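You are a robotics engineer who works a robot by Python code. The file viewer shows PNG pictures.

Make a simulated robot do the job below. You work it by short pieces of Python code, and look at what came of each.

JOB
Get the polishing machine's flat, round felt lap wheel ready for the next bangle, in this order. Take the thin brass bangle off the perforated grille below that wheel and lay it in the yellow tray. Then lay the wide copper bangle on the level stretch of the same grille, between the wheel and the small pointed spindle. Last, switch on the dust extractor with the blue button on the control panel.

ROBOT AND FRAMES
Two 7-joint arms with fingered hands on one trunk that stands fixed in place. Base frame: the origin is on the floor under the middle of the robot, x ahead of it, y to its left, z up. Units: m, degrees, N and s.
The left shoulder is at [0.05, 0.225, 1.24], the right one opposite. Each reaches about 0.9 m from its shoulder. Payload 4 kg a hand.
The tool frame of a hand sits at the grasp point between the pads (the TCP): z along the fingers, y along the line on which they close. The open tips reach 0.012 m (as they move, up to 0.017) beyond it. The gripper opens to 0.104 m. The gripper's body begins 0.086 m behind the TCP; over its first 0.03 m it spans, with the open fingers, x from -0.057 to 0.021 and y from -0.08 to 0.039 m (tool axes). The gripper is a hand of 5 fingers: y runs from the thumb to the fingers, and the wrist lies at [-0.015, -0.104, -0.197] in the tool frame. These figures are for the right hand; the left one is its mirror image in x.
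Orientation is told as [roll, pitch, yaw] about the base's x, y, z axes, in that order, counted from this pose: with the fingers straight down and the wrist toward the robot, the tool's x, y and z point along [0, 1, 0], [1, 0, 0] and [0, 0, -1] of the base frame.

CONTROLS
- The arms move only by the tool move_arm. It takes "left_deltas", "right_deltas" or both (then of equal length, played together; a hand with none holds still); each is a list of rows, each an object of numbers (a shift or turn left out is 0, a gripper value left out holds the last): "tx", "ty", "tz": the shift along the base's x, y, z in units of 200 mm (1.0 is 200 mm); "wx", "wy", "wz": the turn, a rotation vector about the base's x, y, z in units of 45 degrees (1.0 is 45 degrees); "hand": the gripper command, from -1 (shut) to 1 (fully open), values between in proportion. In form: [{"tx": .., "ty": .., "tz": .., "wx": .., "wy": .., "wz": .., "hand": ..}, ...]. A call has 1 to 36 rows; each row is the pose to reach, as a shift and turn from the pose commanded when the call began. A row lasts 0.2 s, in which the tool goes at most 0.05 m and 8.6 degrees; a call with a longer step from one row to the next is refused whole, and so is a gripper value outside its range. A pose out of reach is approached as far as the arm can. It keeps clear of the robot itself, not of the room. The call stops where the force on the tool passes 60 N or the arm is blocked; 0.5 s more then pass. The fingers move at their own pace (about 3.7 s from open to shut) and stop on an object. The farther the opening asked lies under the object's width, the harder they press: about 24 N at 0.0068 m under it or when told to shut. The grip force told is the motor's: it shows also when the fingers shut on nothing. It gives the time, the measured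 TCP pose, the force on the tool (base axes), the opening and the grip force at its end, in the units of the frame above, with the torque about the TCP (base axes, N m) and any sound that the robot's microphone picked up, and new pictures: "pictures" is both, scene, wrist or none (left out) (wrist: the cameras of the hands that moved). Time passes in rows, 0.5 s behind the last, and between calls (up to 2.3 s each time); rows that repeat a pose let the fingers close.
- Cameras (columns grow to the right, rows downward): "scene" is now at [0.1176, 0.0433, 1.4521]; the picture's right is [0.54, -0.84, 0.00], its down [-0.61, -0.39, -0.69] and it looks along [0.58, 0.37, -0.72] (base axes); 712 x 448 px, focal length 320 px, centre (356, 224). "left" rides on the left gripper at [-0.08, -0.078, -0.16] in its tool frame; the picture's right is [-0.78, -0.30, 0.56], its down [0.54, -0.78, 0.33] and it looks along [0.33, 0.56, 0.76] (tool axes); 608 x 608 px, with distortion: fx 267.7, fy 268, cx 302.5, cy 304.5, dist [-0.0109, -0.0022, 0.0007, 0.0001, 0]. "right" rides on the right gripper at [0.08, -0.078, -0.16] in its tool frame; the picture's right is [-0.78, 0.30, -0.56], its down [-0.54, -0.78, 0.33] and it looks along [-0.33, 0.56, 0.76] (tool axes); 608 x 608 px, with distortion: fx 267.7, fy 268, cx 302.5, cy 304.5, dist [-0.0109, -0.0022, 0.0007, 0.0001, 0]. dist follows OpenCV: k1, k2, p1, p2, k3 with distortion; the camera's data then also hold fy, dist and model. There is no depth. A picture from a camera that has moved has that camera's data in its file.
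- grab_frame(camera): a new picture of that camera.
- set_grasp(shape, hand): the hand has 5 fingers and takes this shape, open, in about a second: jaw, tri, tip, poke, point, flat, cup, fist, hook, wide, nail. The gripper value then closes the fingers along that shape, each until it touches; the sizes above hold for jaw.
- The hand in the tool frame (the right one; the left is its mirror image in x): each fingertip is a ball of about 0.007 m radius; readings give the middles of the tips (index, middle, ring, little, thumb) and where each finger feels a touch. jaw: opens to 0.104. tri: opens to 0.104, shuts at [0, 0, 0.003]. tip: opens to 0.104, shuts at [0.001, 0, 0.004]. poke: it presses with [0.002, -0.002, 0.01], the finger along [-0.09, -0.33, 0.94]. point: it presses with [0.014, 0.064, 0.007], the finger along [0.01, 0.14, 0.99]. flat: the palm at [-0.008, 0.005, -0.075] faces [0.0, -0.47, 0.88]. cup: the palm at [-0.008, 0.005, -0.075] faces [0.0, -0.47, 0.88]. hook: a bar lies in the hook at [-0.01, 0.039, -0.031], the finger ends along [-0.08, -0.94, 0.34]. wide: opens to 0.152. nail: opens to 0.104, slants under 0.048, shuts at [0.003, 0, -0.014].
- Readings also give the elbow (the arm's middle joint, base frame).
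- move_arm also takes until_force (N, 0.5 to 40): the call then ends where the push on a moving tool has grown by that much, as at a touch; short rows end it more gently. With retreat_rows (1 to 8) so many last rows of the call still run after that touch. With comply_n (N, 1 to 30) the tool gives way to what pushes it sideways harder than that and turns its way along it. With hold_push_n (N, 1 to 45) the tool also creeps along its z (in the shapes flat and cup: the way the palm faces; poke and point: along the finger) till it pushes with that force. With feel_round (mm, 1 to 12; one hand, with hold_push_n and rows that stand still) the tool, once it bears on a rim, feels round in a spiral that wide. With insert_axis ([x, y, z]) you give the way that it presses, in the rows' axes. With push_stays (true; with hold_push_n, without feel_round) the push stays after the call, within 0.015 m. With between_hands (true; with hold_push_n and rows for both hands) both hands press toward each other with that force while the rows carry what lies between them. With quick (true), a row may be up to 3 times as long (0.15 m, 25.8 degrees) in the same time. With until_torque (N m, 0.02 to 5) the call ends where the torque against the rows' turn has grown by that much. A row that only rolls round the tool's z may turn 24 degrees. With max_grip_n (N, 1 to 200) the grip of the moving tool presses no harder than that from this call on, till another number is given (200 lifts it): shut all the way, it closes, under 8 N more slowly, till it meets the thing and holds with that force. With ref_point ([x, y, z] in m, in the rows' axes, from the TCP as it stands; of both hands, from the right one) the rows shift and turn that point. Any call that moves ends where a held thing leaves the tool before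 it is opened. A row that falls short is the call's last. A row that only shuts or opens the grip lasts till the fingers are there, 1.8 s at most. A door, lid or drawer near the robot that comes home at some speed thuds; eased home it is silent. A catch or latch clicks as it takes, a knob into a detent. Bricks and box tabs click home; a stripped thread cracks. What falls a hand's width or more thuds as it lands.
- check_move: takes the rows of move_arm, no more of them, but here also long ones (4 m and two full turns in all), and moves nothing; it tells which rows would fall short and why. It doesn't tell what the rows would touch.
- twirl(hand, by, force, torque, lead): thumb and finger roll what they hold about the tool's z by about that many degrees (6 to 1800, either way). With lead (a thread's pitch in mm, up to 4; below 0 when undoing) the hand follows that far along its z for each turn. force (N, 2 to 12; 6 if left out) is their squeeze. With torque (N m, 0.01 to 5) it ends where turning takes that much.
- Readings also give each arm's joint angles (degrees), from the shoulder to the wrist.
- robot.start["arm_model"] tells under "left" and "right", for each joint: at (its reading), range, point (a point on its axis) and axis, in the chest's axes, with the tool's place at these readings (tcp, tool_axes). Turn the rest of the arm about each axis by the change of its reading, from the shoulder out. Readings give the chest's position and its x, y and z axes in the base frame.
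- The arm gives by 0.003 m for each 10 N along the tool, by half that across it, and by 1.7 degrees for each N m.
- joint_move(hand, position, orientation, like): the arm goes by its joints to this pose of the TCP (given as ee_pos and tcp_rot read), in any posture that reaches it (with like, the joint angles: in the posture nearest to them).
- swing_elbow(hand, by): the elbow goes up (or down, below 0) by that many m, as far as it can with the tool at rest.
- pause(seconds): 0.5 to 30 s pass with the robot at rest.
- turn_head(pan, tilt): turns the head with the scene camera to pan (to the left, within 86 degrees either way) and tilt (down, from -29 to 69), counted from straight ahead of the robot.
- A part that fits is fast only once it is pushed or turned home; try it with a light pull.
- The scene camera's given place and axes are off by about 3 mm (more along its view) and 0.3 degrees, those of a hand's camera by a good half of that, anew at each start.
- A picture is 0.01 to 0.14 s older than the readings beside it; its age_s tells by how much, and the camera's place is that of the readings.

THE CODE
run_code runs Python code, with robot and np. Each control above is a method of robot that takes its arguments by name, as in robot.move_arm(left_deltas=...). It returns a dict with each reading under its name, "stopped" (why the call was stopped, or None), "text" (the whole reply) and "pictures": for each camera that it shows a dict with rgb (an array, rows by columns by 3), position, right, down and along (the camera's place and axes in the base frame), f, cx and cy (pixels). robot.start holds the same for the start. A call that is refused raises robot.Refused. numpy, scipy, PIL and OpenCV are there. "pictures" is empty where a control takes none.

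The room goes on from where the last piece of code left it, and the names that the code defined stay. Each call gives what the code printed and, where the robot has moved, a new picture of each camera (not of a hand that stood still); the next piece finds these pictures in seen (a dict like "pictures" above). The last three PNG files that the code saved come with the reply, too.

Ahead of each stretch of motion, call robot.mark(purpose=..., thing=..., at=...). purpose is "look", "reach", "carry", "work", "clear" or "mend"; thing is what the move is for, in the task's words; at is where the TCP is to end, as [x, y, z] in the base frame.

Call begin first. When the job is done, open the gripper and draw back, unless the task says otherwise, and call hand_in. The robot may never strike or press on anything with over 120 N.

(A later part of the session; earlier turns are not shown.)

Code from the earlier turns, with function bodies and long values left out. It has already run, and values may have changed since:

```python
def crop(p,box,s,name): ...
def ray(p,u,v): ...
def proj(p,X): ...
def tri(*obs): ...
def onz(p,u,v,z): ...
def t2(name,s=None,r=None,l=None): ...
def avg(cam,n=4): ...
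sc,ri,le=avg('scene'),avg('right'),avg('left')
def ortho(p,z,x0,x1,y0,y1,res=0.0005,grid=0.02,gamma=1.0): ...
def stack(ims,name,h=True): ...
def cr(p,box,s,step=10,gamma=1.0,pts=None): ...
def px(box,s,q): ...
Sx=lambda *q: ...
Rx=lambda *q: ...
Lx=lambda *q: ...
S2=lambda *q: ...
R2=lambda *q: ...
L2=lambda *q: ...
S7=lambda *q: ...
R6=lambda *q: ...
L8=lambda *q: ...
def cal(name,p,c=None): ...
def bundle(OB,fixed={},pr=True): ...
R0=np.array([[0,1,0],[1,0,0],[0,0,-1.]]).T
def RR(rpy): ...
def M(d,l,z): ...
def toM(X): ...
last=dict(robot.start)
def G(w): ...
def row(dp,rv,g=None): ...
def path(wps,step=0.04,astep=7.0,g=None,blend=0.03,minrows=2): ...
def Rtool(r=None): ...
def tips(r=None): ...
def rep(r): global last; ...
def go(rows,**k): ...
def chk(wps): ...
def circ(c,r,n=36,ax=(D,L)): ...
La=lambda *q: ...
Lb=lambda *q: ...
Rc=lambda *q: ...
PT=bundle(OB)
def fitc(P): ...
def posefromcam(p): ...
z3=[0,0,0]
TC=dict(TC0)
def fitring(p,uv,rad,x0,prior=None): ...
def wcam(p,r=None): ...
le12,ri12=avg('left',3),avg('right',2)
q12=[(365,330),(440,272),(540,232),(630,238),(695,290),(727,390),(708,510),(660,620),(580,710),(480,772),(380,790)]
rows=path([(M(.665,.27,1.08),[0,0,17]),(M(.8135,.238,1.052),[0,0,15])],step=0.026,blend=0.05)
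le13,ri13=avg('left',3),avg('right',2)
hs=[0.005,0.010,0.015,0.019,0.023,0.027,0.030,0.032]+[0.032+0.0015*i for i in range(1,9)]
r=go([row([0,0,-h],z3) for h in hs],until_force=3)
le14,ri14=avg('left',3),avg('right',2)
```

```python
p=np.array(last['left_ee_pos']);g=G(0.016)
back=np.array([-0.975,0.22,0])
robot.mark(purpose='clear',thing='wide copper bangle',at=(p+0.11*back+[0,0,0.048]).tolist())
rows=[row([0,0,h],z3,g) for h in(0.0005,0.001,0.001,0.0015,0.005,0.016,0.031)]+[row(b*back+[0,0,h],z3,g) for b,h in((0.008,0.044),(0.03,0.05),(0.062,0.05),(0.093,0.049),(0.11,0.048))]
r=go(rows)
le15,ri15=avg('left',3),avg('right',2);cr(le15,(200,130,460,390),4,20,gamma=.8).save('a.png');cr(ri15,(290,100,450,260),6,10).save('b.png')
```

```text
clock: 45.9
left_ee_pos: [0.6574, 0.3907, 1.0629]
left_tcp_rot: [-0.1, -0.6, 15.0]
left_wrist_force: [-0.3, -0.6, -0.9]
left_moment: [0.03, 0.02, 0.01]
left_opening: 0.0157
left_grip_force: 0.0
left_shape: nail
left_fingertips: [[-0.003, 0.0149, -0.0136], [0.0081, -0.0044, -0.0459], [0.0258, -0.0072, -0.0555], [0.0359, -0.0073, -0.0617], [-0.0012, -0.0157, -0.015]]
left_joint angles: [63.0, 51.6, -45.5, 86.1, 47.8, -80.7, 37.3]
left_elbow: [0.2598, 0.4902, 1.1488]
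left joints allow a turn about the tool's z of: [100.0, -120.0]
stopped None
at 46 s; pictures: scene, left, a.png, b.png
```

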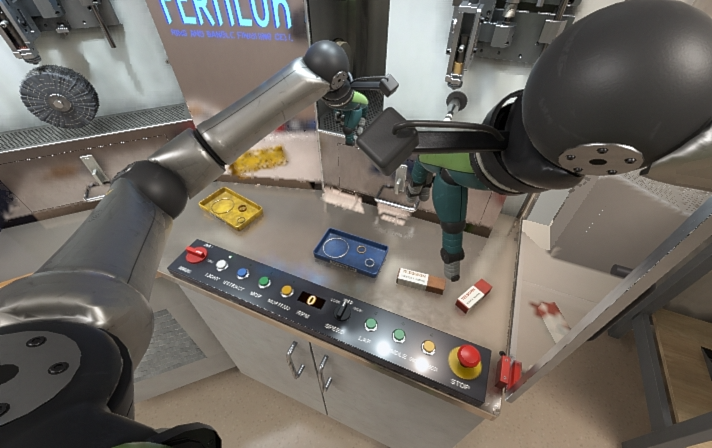

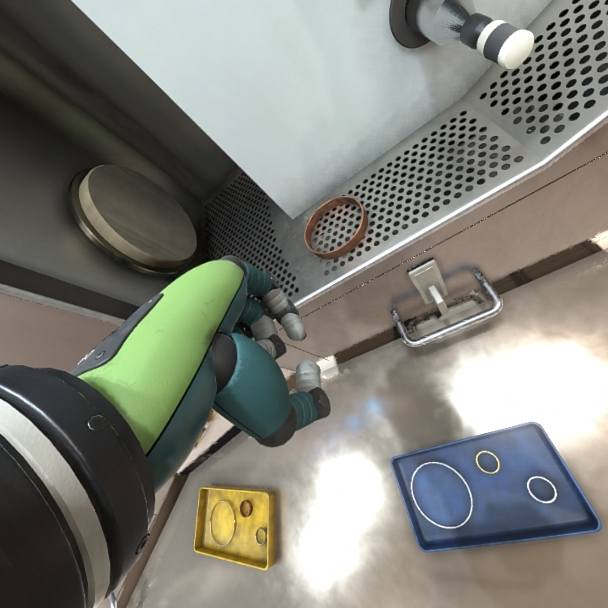

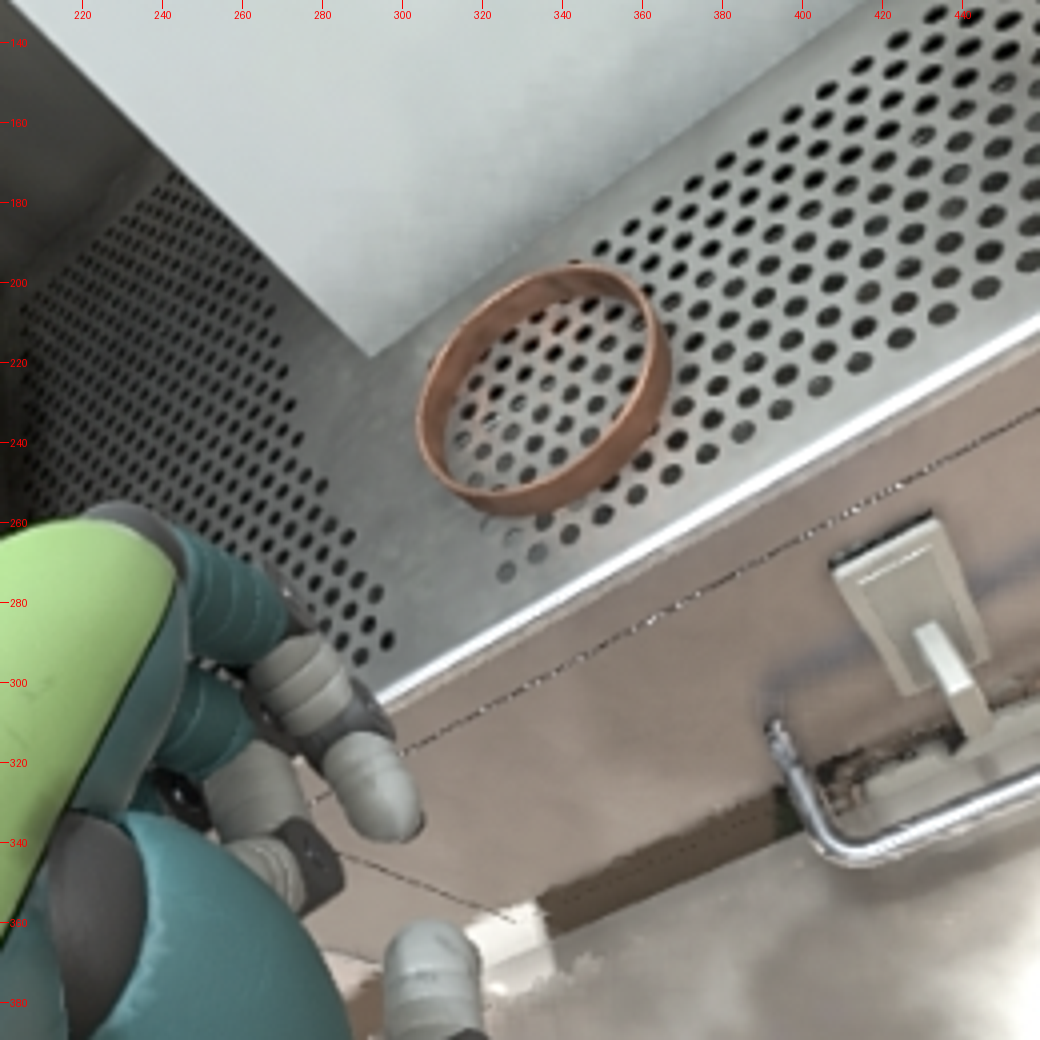

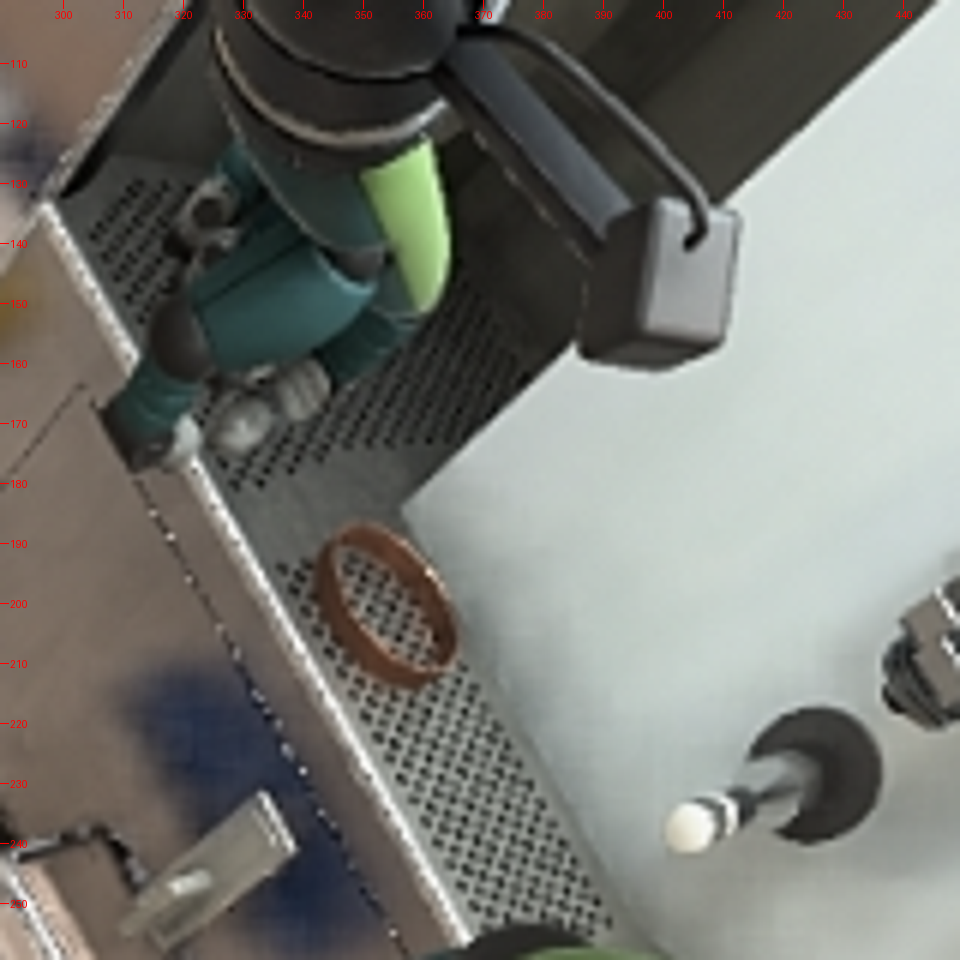

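```python
B=PT['blue'].copy();rpy=[0,-8,25]
Rb=RR(rpy).as_matrix()@R0;PK=np.array([-0.002,-0.002,0.01])
T=B-Rb@PK
chk([(T+[0,0,0.025],rpy),(T+[0,0,-0.008],rpy)])
robot.mark(purpose='reach',thing='blue button of the dust extractor',at=T.tolist())
rep(robot.set_grasp(shape='poke',hand='left'))
r=go(path([(T+[0.02,-0.007,0.065],rpy),(T+[0,0,0.022],rpy)],step=0.038,blend=0.03));print(T)
le16,ri16=avg('left',3),avg('right',2)
tp=np.array(last['left_ee_pos'])+Rtool()@PK;print(tp,tips()[0])
pts=np.array([tp,[tp[0],tp[1],B[2]],B,tips()[0]])
cr(wcam(le16),(230,260,390,420),6,10,pts=pts).save('a.png');cr(cal('right',ri16),(40,120,180,260),6,10,pts=pts).save('b.png')
```

```text
every row is in reach
left fingertips at the last pose, as now bent (base frame): [[0.356, 0.509, 0.861], [0.33, 0.509, 0.891], [0.319, 0.523, 0.899], [0.313, 0.532, 0.906], [0.327, 0.497, 0.858]]
clock: 47.5
left_ee_pos: [0.6573, 0.3909, 1.0632]
left_tcp_rot: [-0.1, -0.5, 15.0]
left_wrist_force: [-0.3, -0.1, -0.6]
left_moment: [-0.01, 0.01, 0.03]
left_opening: 0.0003
left_grip_force: 0.1
left_shape: poke
left_fingertips: [[-0.0003, 0.0071, 0.0048], [0.0091, -0.003, -0.0424], [0.0251, -0.0075, -0.051], [0.0394, -0.0094, -0.0555], [-0.0116, 0.0019, -0.0393]]
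left_joint angles: [63.1, 51.6, -45.5, 86.0, 47.8, -80.7, 37.2]
left_elbow: [0.2598, 0.4902, 1.1488]
stopped None
clock: 50.4
left_ee_pos: [0.3431, 0.506, 0.8742]
left_tcp_rot: [0.2, -7.6, 24.6]
left_wrist_force: [0.0, 0.2, -1.4]
left_moment: [0.02, -0.03, -0.01]
left_opening: 0.0003
left_grip_force: 0.0
left_shape: poke
left_fingertips: [[-0.0019, -0.0002, 0.0029], [0.0088, -0.0034, -0.0467], [0.0247, -0.007, -0.0557], [0.0374, -0.0091, -0.0623], [-0.0063, -0.0028, -0.041]]
left_joint angles: [27.9, 104.1, -78.0, 125.6, -2.2, -39.0, 113.1]
left_elbow: [0.0212, 0.5668, 1.303]
left joints allow a turn about the tool's z of: [320.0, -110.0]
stopped None
[0.34357785 0.50509435 0.85249939]
[0.34331888 0.50393897 0.86401647] [0.34405599 0.50435917 0.87129247]
at 50 s; pictures: scene, left, a.png, b.png
```

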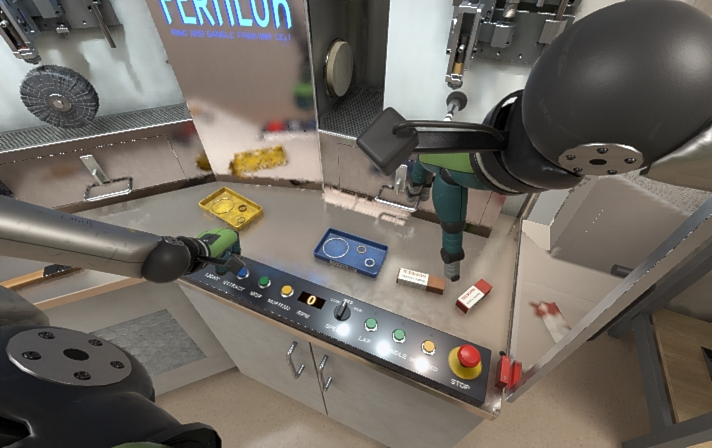

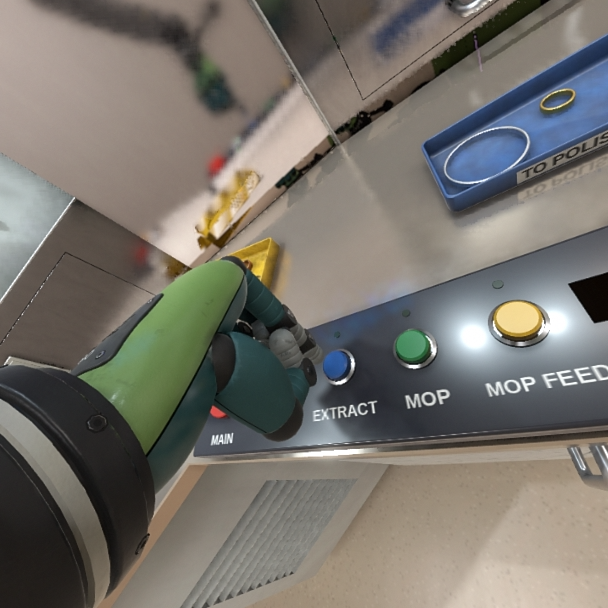

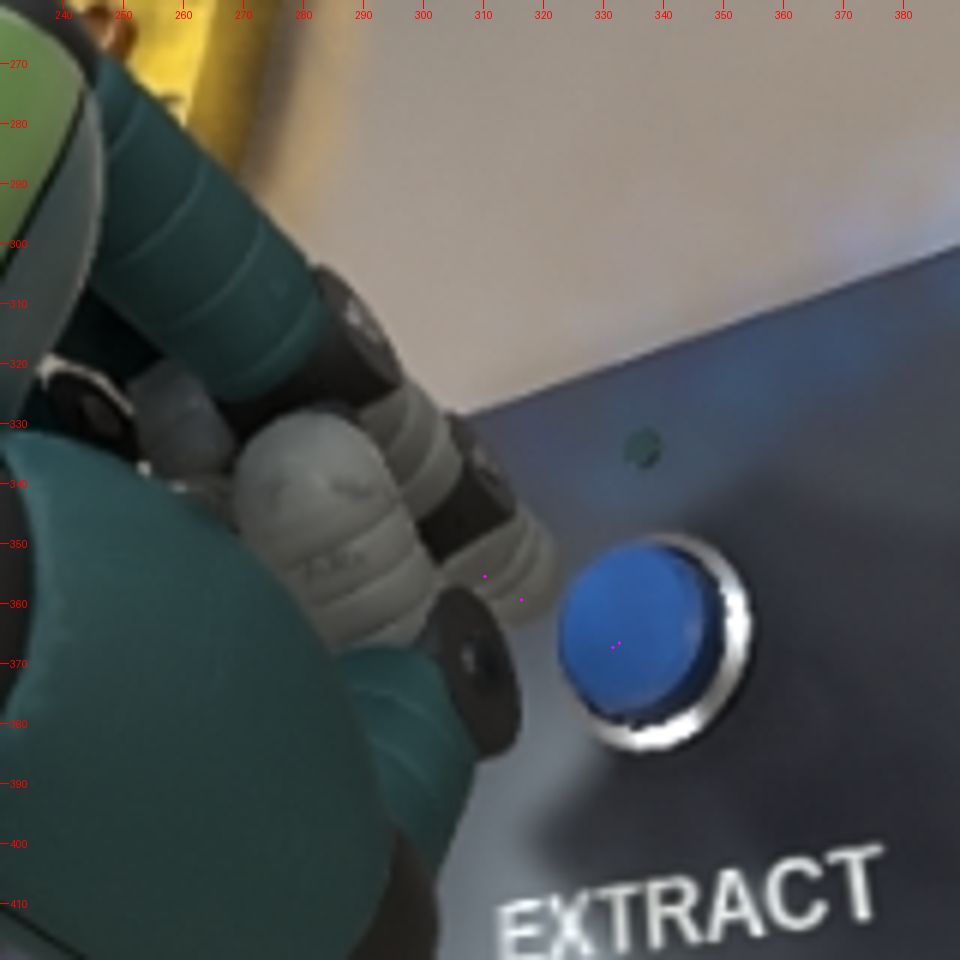

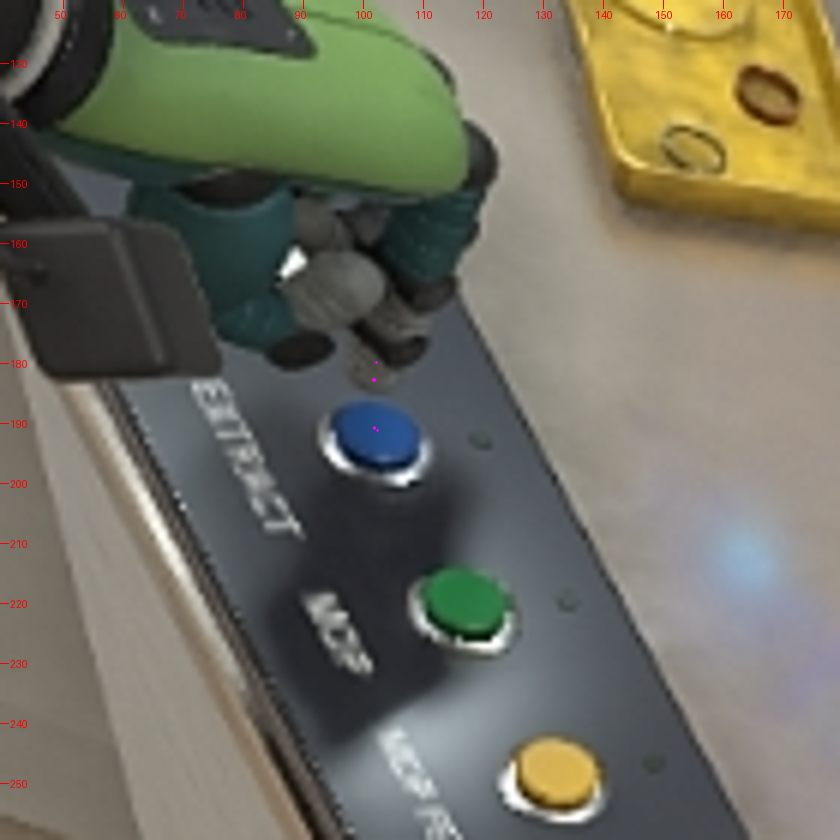

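```python
robot.mark(purpose='work',thing='blue button of the dust extractor',at=(T+[0,0,-0.004]).tolist())
hs=[0.005,0.010,0.015,0.019]+[0.019+0.002*i for i in range(1,9)]
rows=[row([0.001,-0.0007,-h],z3) for h in hs]+[row([0.001,-0.0007,0.001],z3),row([0.001,-0.0007,0.012],z3)]
r=go(rows,until_force=9,retreat_rows=2)
le17,ri17=avg('left',3),avg('right',2)
cr(le17,(250,270,550,430),4,20).save('a.png');cr(ri17,(10,90,270,500),3,20).save('b.png')
```

```text
clock: 53.5
left_ee_pos: [0.3422, 0.5061, 0.898]
left_tcp_rot: [0.2, -7.8, 24.6]
left_wrist_force: [0.4, 0.4, 0.5]
left_moment: [-0.03, -0.01, 0.01]
left_opening: 0.0003
left_grip_force: 0.1
left_shape: poke
left_fingertips: [[-0.0019, 0.001, 0.0033], [0.0088, -0.0034, -0.0467], [0.0247, -0.007, -0.0557], [0.0374, -0.0091, -0.0623], [-0.0063, -0.0028, -0.041]]
left_joint angles: [28.1, 107.6, -75.7, 128.1, 1.4, -38.2, 110.9]
left_elbow: [0.0137, 0.5635, 1.3174]
left joints allow a turn about the tool's z of: [330.0, -110.0]
a touch in row 9; it went on from row 13
heard: click
stopped None
at 54 s; pictures: scene, left, a.png, b.png
```

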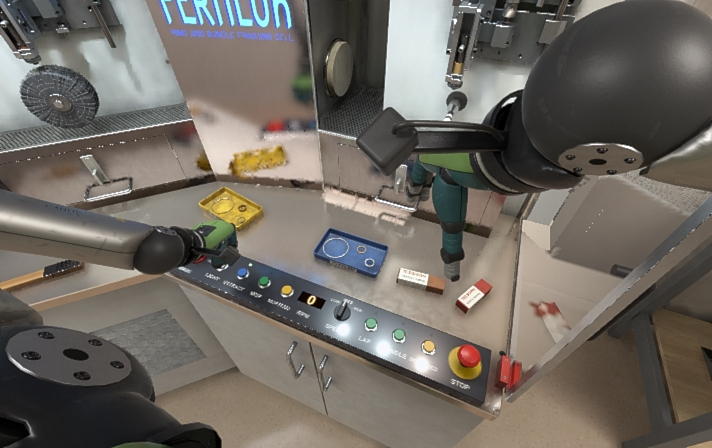

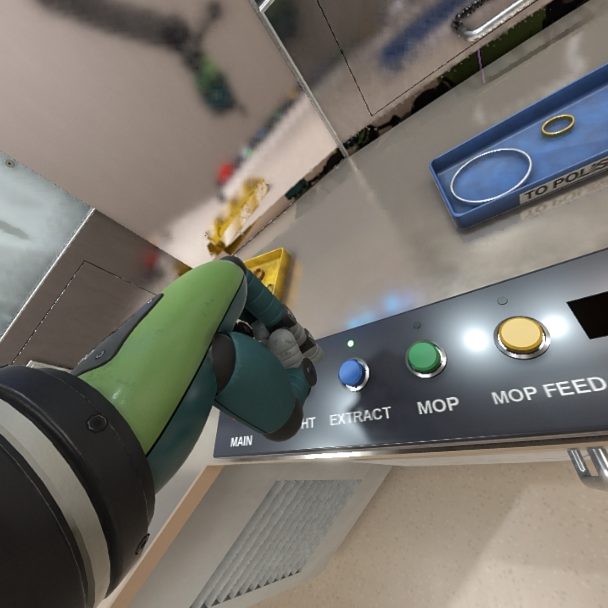

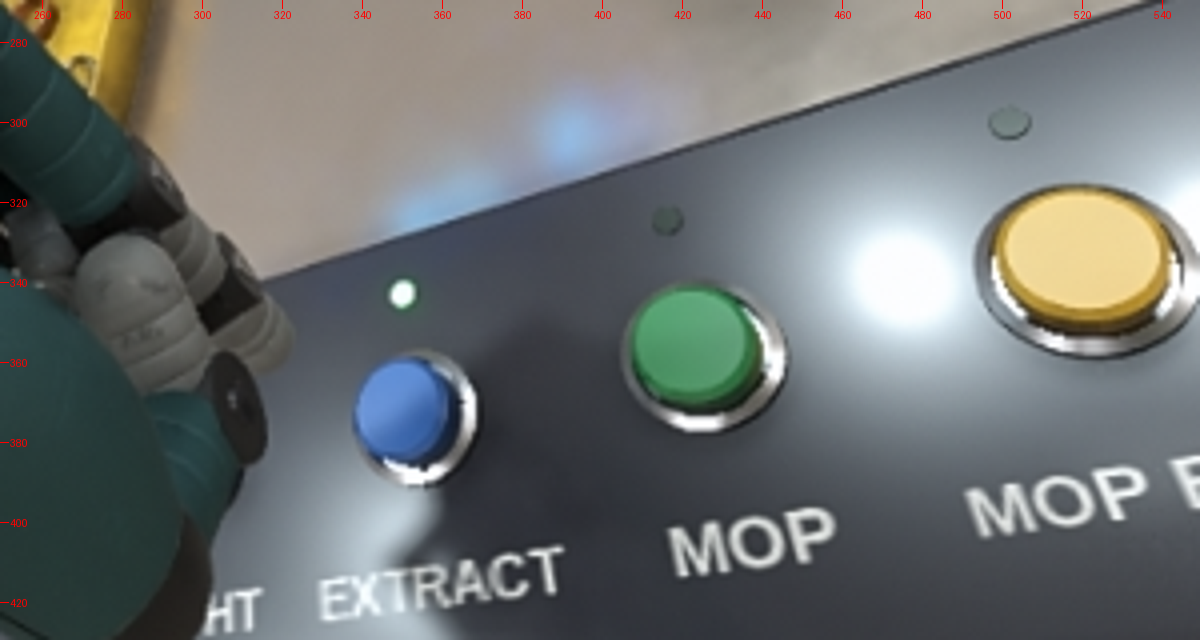

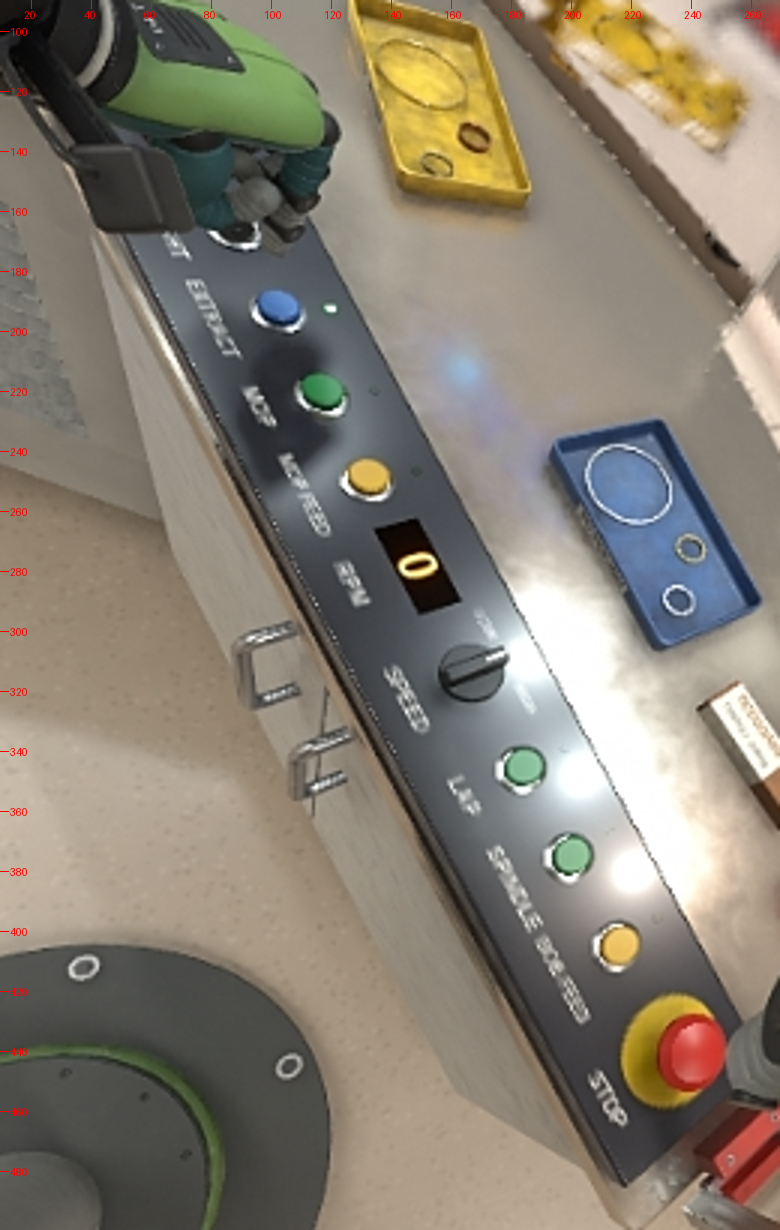

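```python
E=[0.335,0.56,1.04]
chk([(E,[0,-5,30])])
robot.mark(purpose='clear',thing='control panel',at=E)
r=go(path([(E,[0,-5,30])],g=1.0),max_grip_n=200)
if r['left_opening']<0.08: rep(robot.set_grasp(shape='jaw',hand='left'))
ri18,sc18=avg('right',3),avg('scene',3)
stack([cr(p,(10,60,450,500),2,50) for p in (ri,ri18)],'a.png');cr(sc18,(0,0,712,448),2,50).save('b.png')
```

```text
every row is in reach
left fingertips at the last pose, as now bent (base frame): [[0.339, 0.558, 1.038], [0.326, 0.563, 1.088], [0.314, 0.575, 1.096], [0.305, 0.584, 1.102], [0.334, 0.551, 1.082]]
clock: 55.2
left_ee_pos: [0.3367, 0.5609, 1.0428]
left_tcp_rot: [0.0, -5.1, 29.9]
left_wrist_force: [0.4, 0.5, 0.3]
left_moment: [-0.01, -0.03, 0.03]
left_opening: 0.0003
left_grip_force: 0.1
left_shape: poke
left_fingertips: [[-0.002, 0.0003, 0.0034], [0.0088, -0.0034, -0.0467], [0.0247, -0.007, -0.0557], [0.0374, -0.0091, -0.0623], [-0.0063, -0.0028, -0.041]]
left_joint angles: [16.0, 134.7, -55.9, 127.7, 35.8, -18.5, 99.7]
left_elbow: [-0.0031, 0.4864, 1.4687]
left joints allow a turn about the tool's z of: [360.0, -170.0]
stopped None
clock: 56.1
left_ee_pos: [0.337, 0.5609, 1.0424]
left_tcp_rot: [0.0, -5.1, 29.9]
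left_wrist_force: [0.4, -0.4, -0.2]
left_moment: [0.02, 0.01, 0.01]
left_opening: 0.0948
left_grip_force: 0.0
left_shape: jaw
left_fingertips: [[-0.0056, 0.0535, 0.0037], [0.0113, 0.0517, 0.0037], [0.0278, 0.0539, 0.0012], [0.0442, 0.0459, -0.014], [0.0, -0.0561, 0.0031]]
left_joint angles: [16.0, 134.6, -56.0, 127.6, 35.7, -18.6, 99.7]
left_elbow: [-0.0031, 0.4864, 1.4687]
stopped None
at 59 s; pictures: scene, left, a.png, b.png
```

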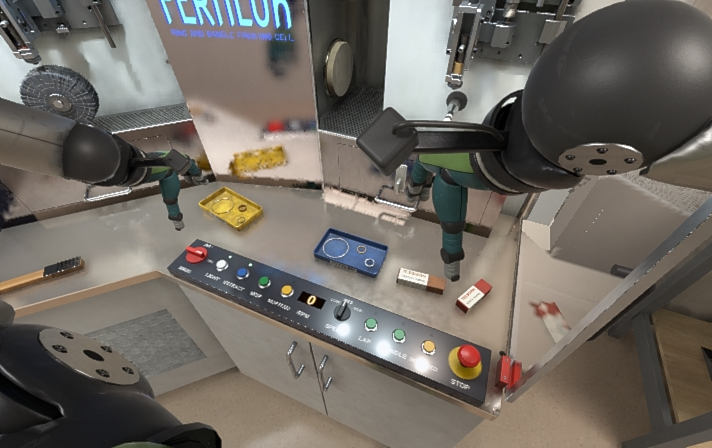

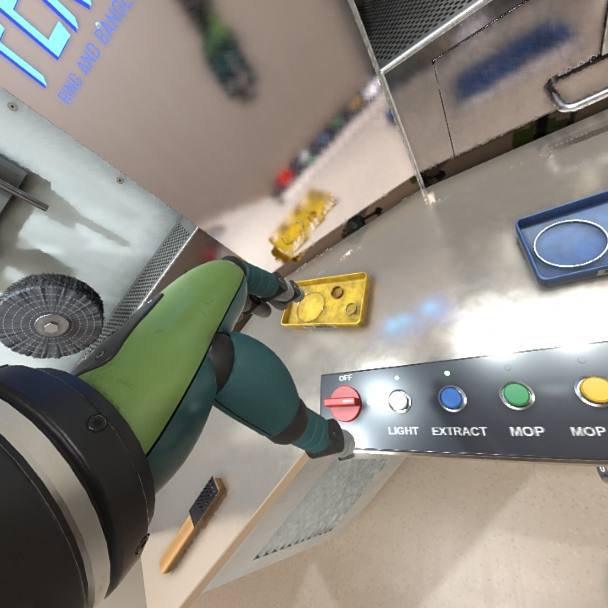

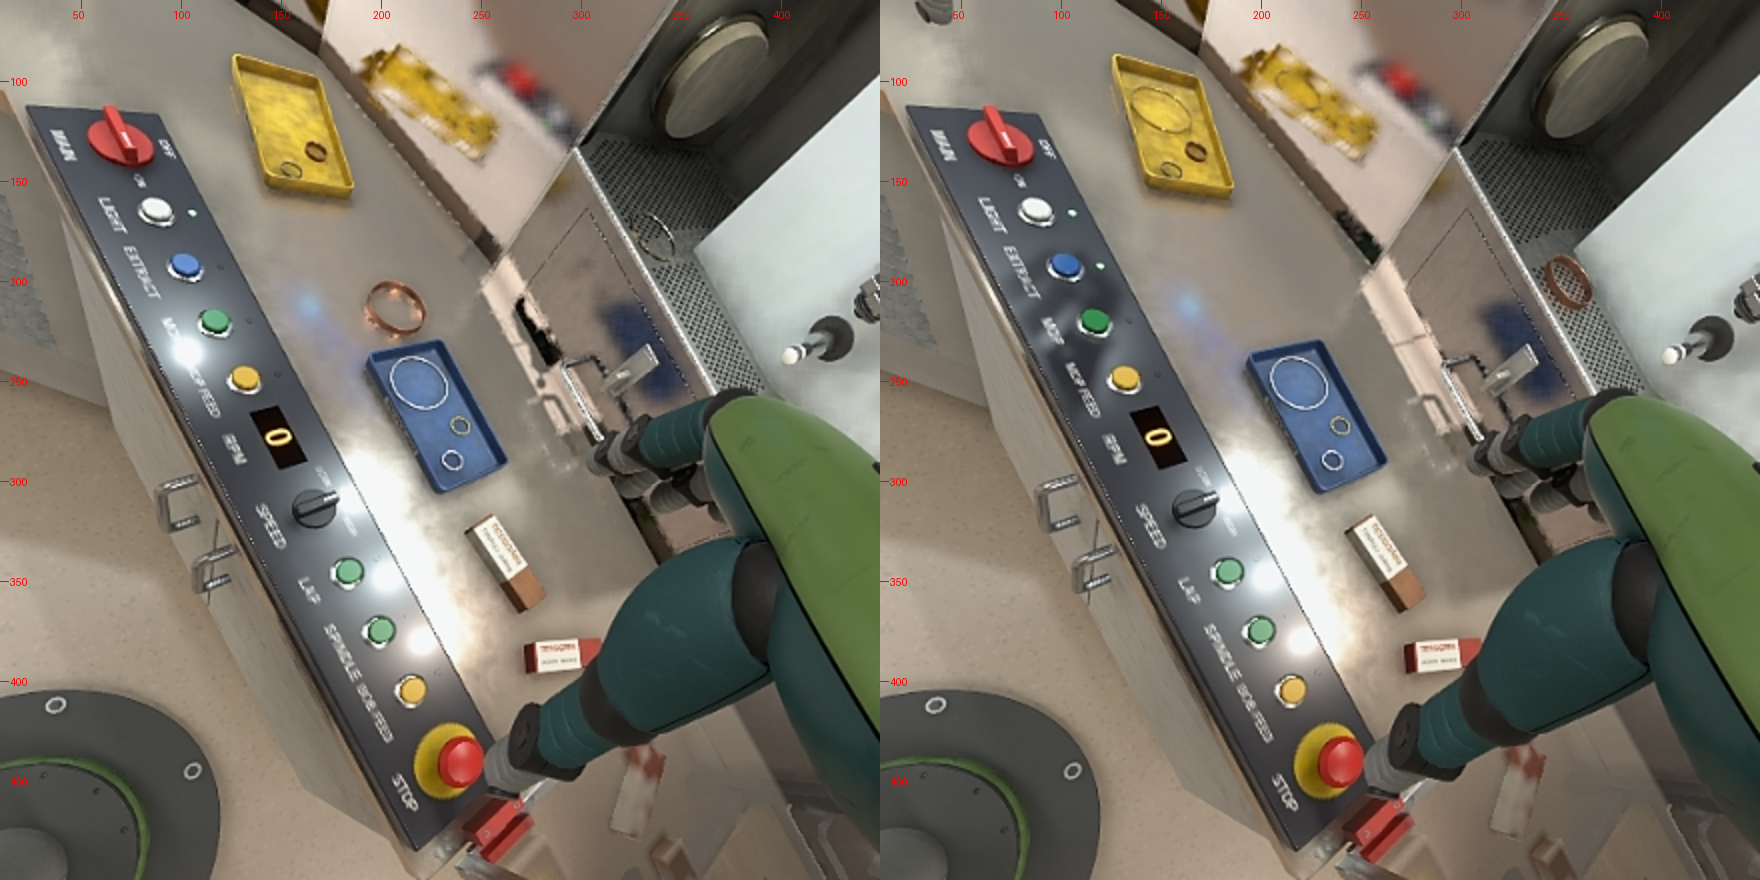

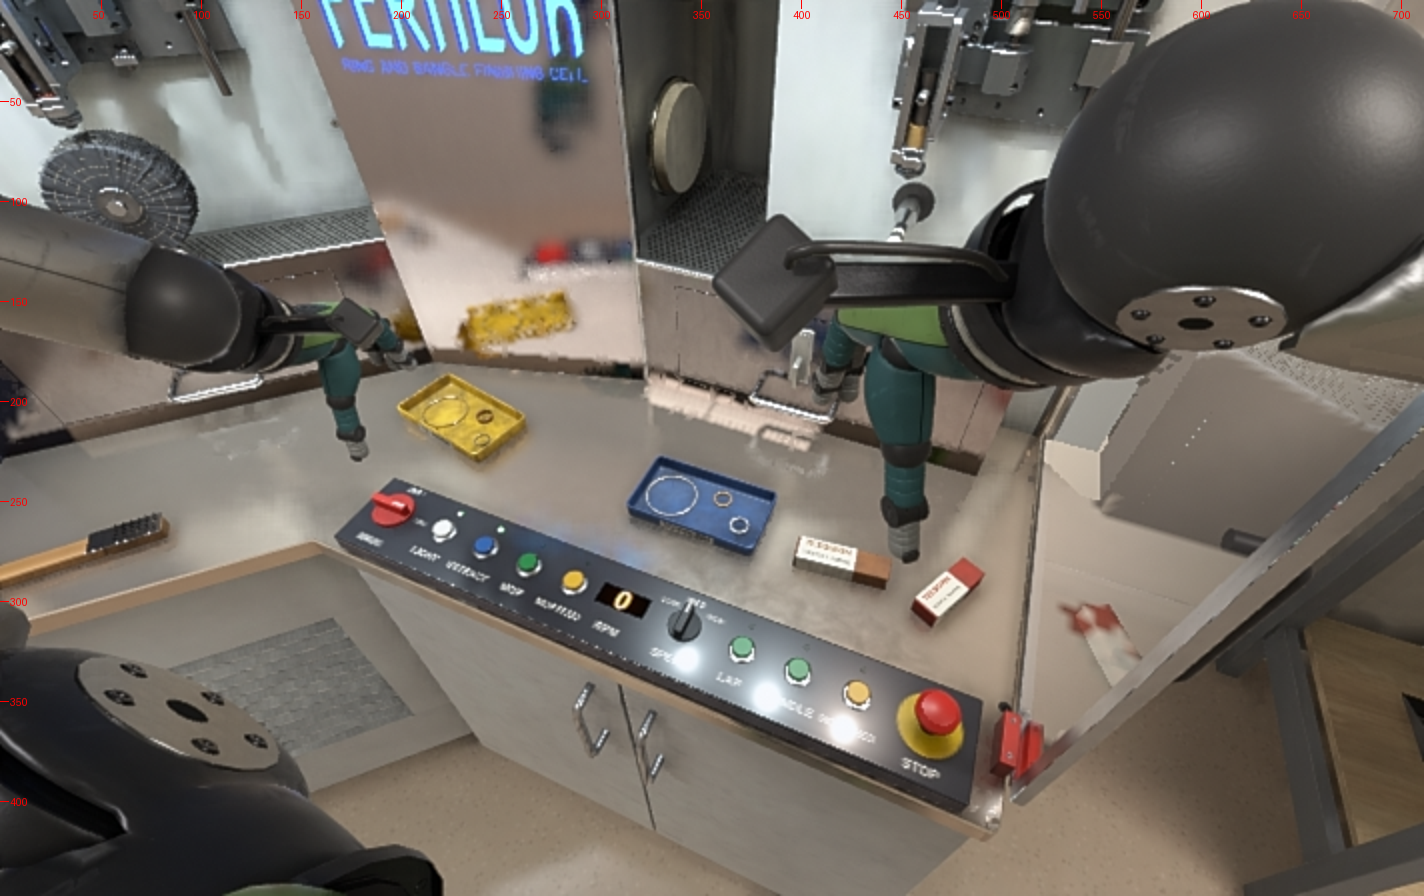

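Request:
hand_in()

```text
Handed in.
```

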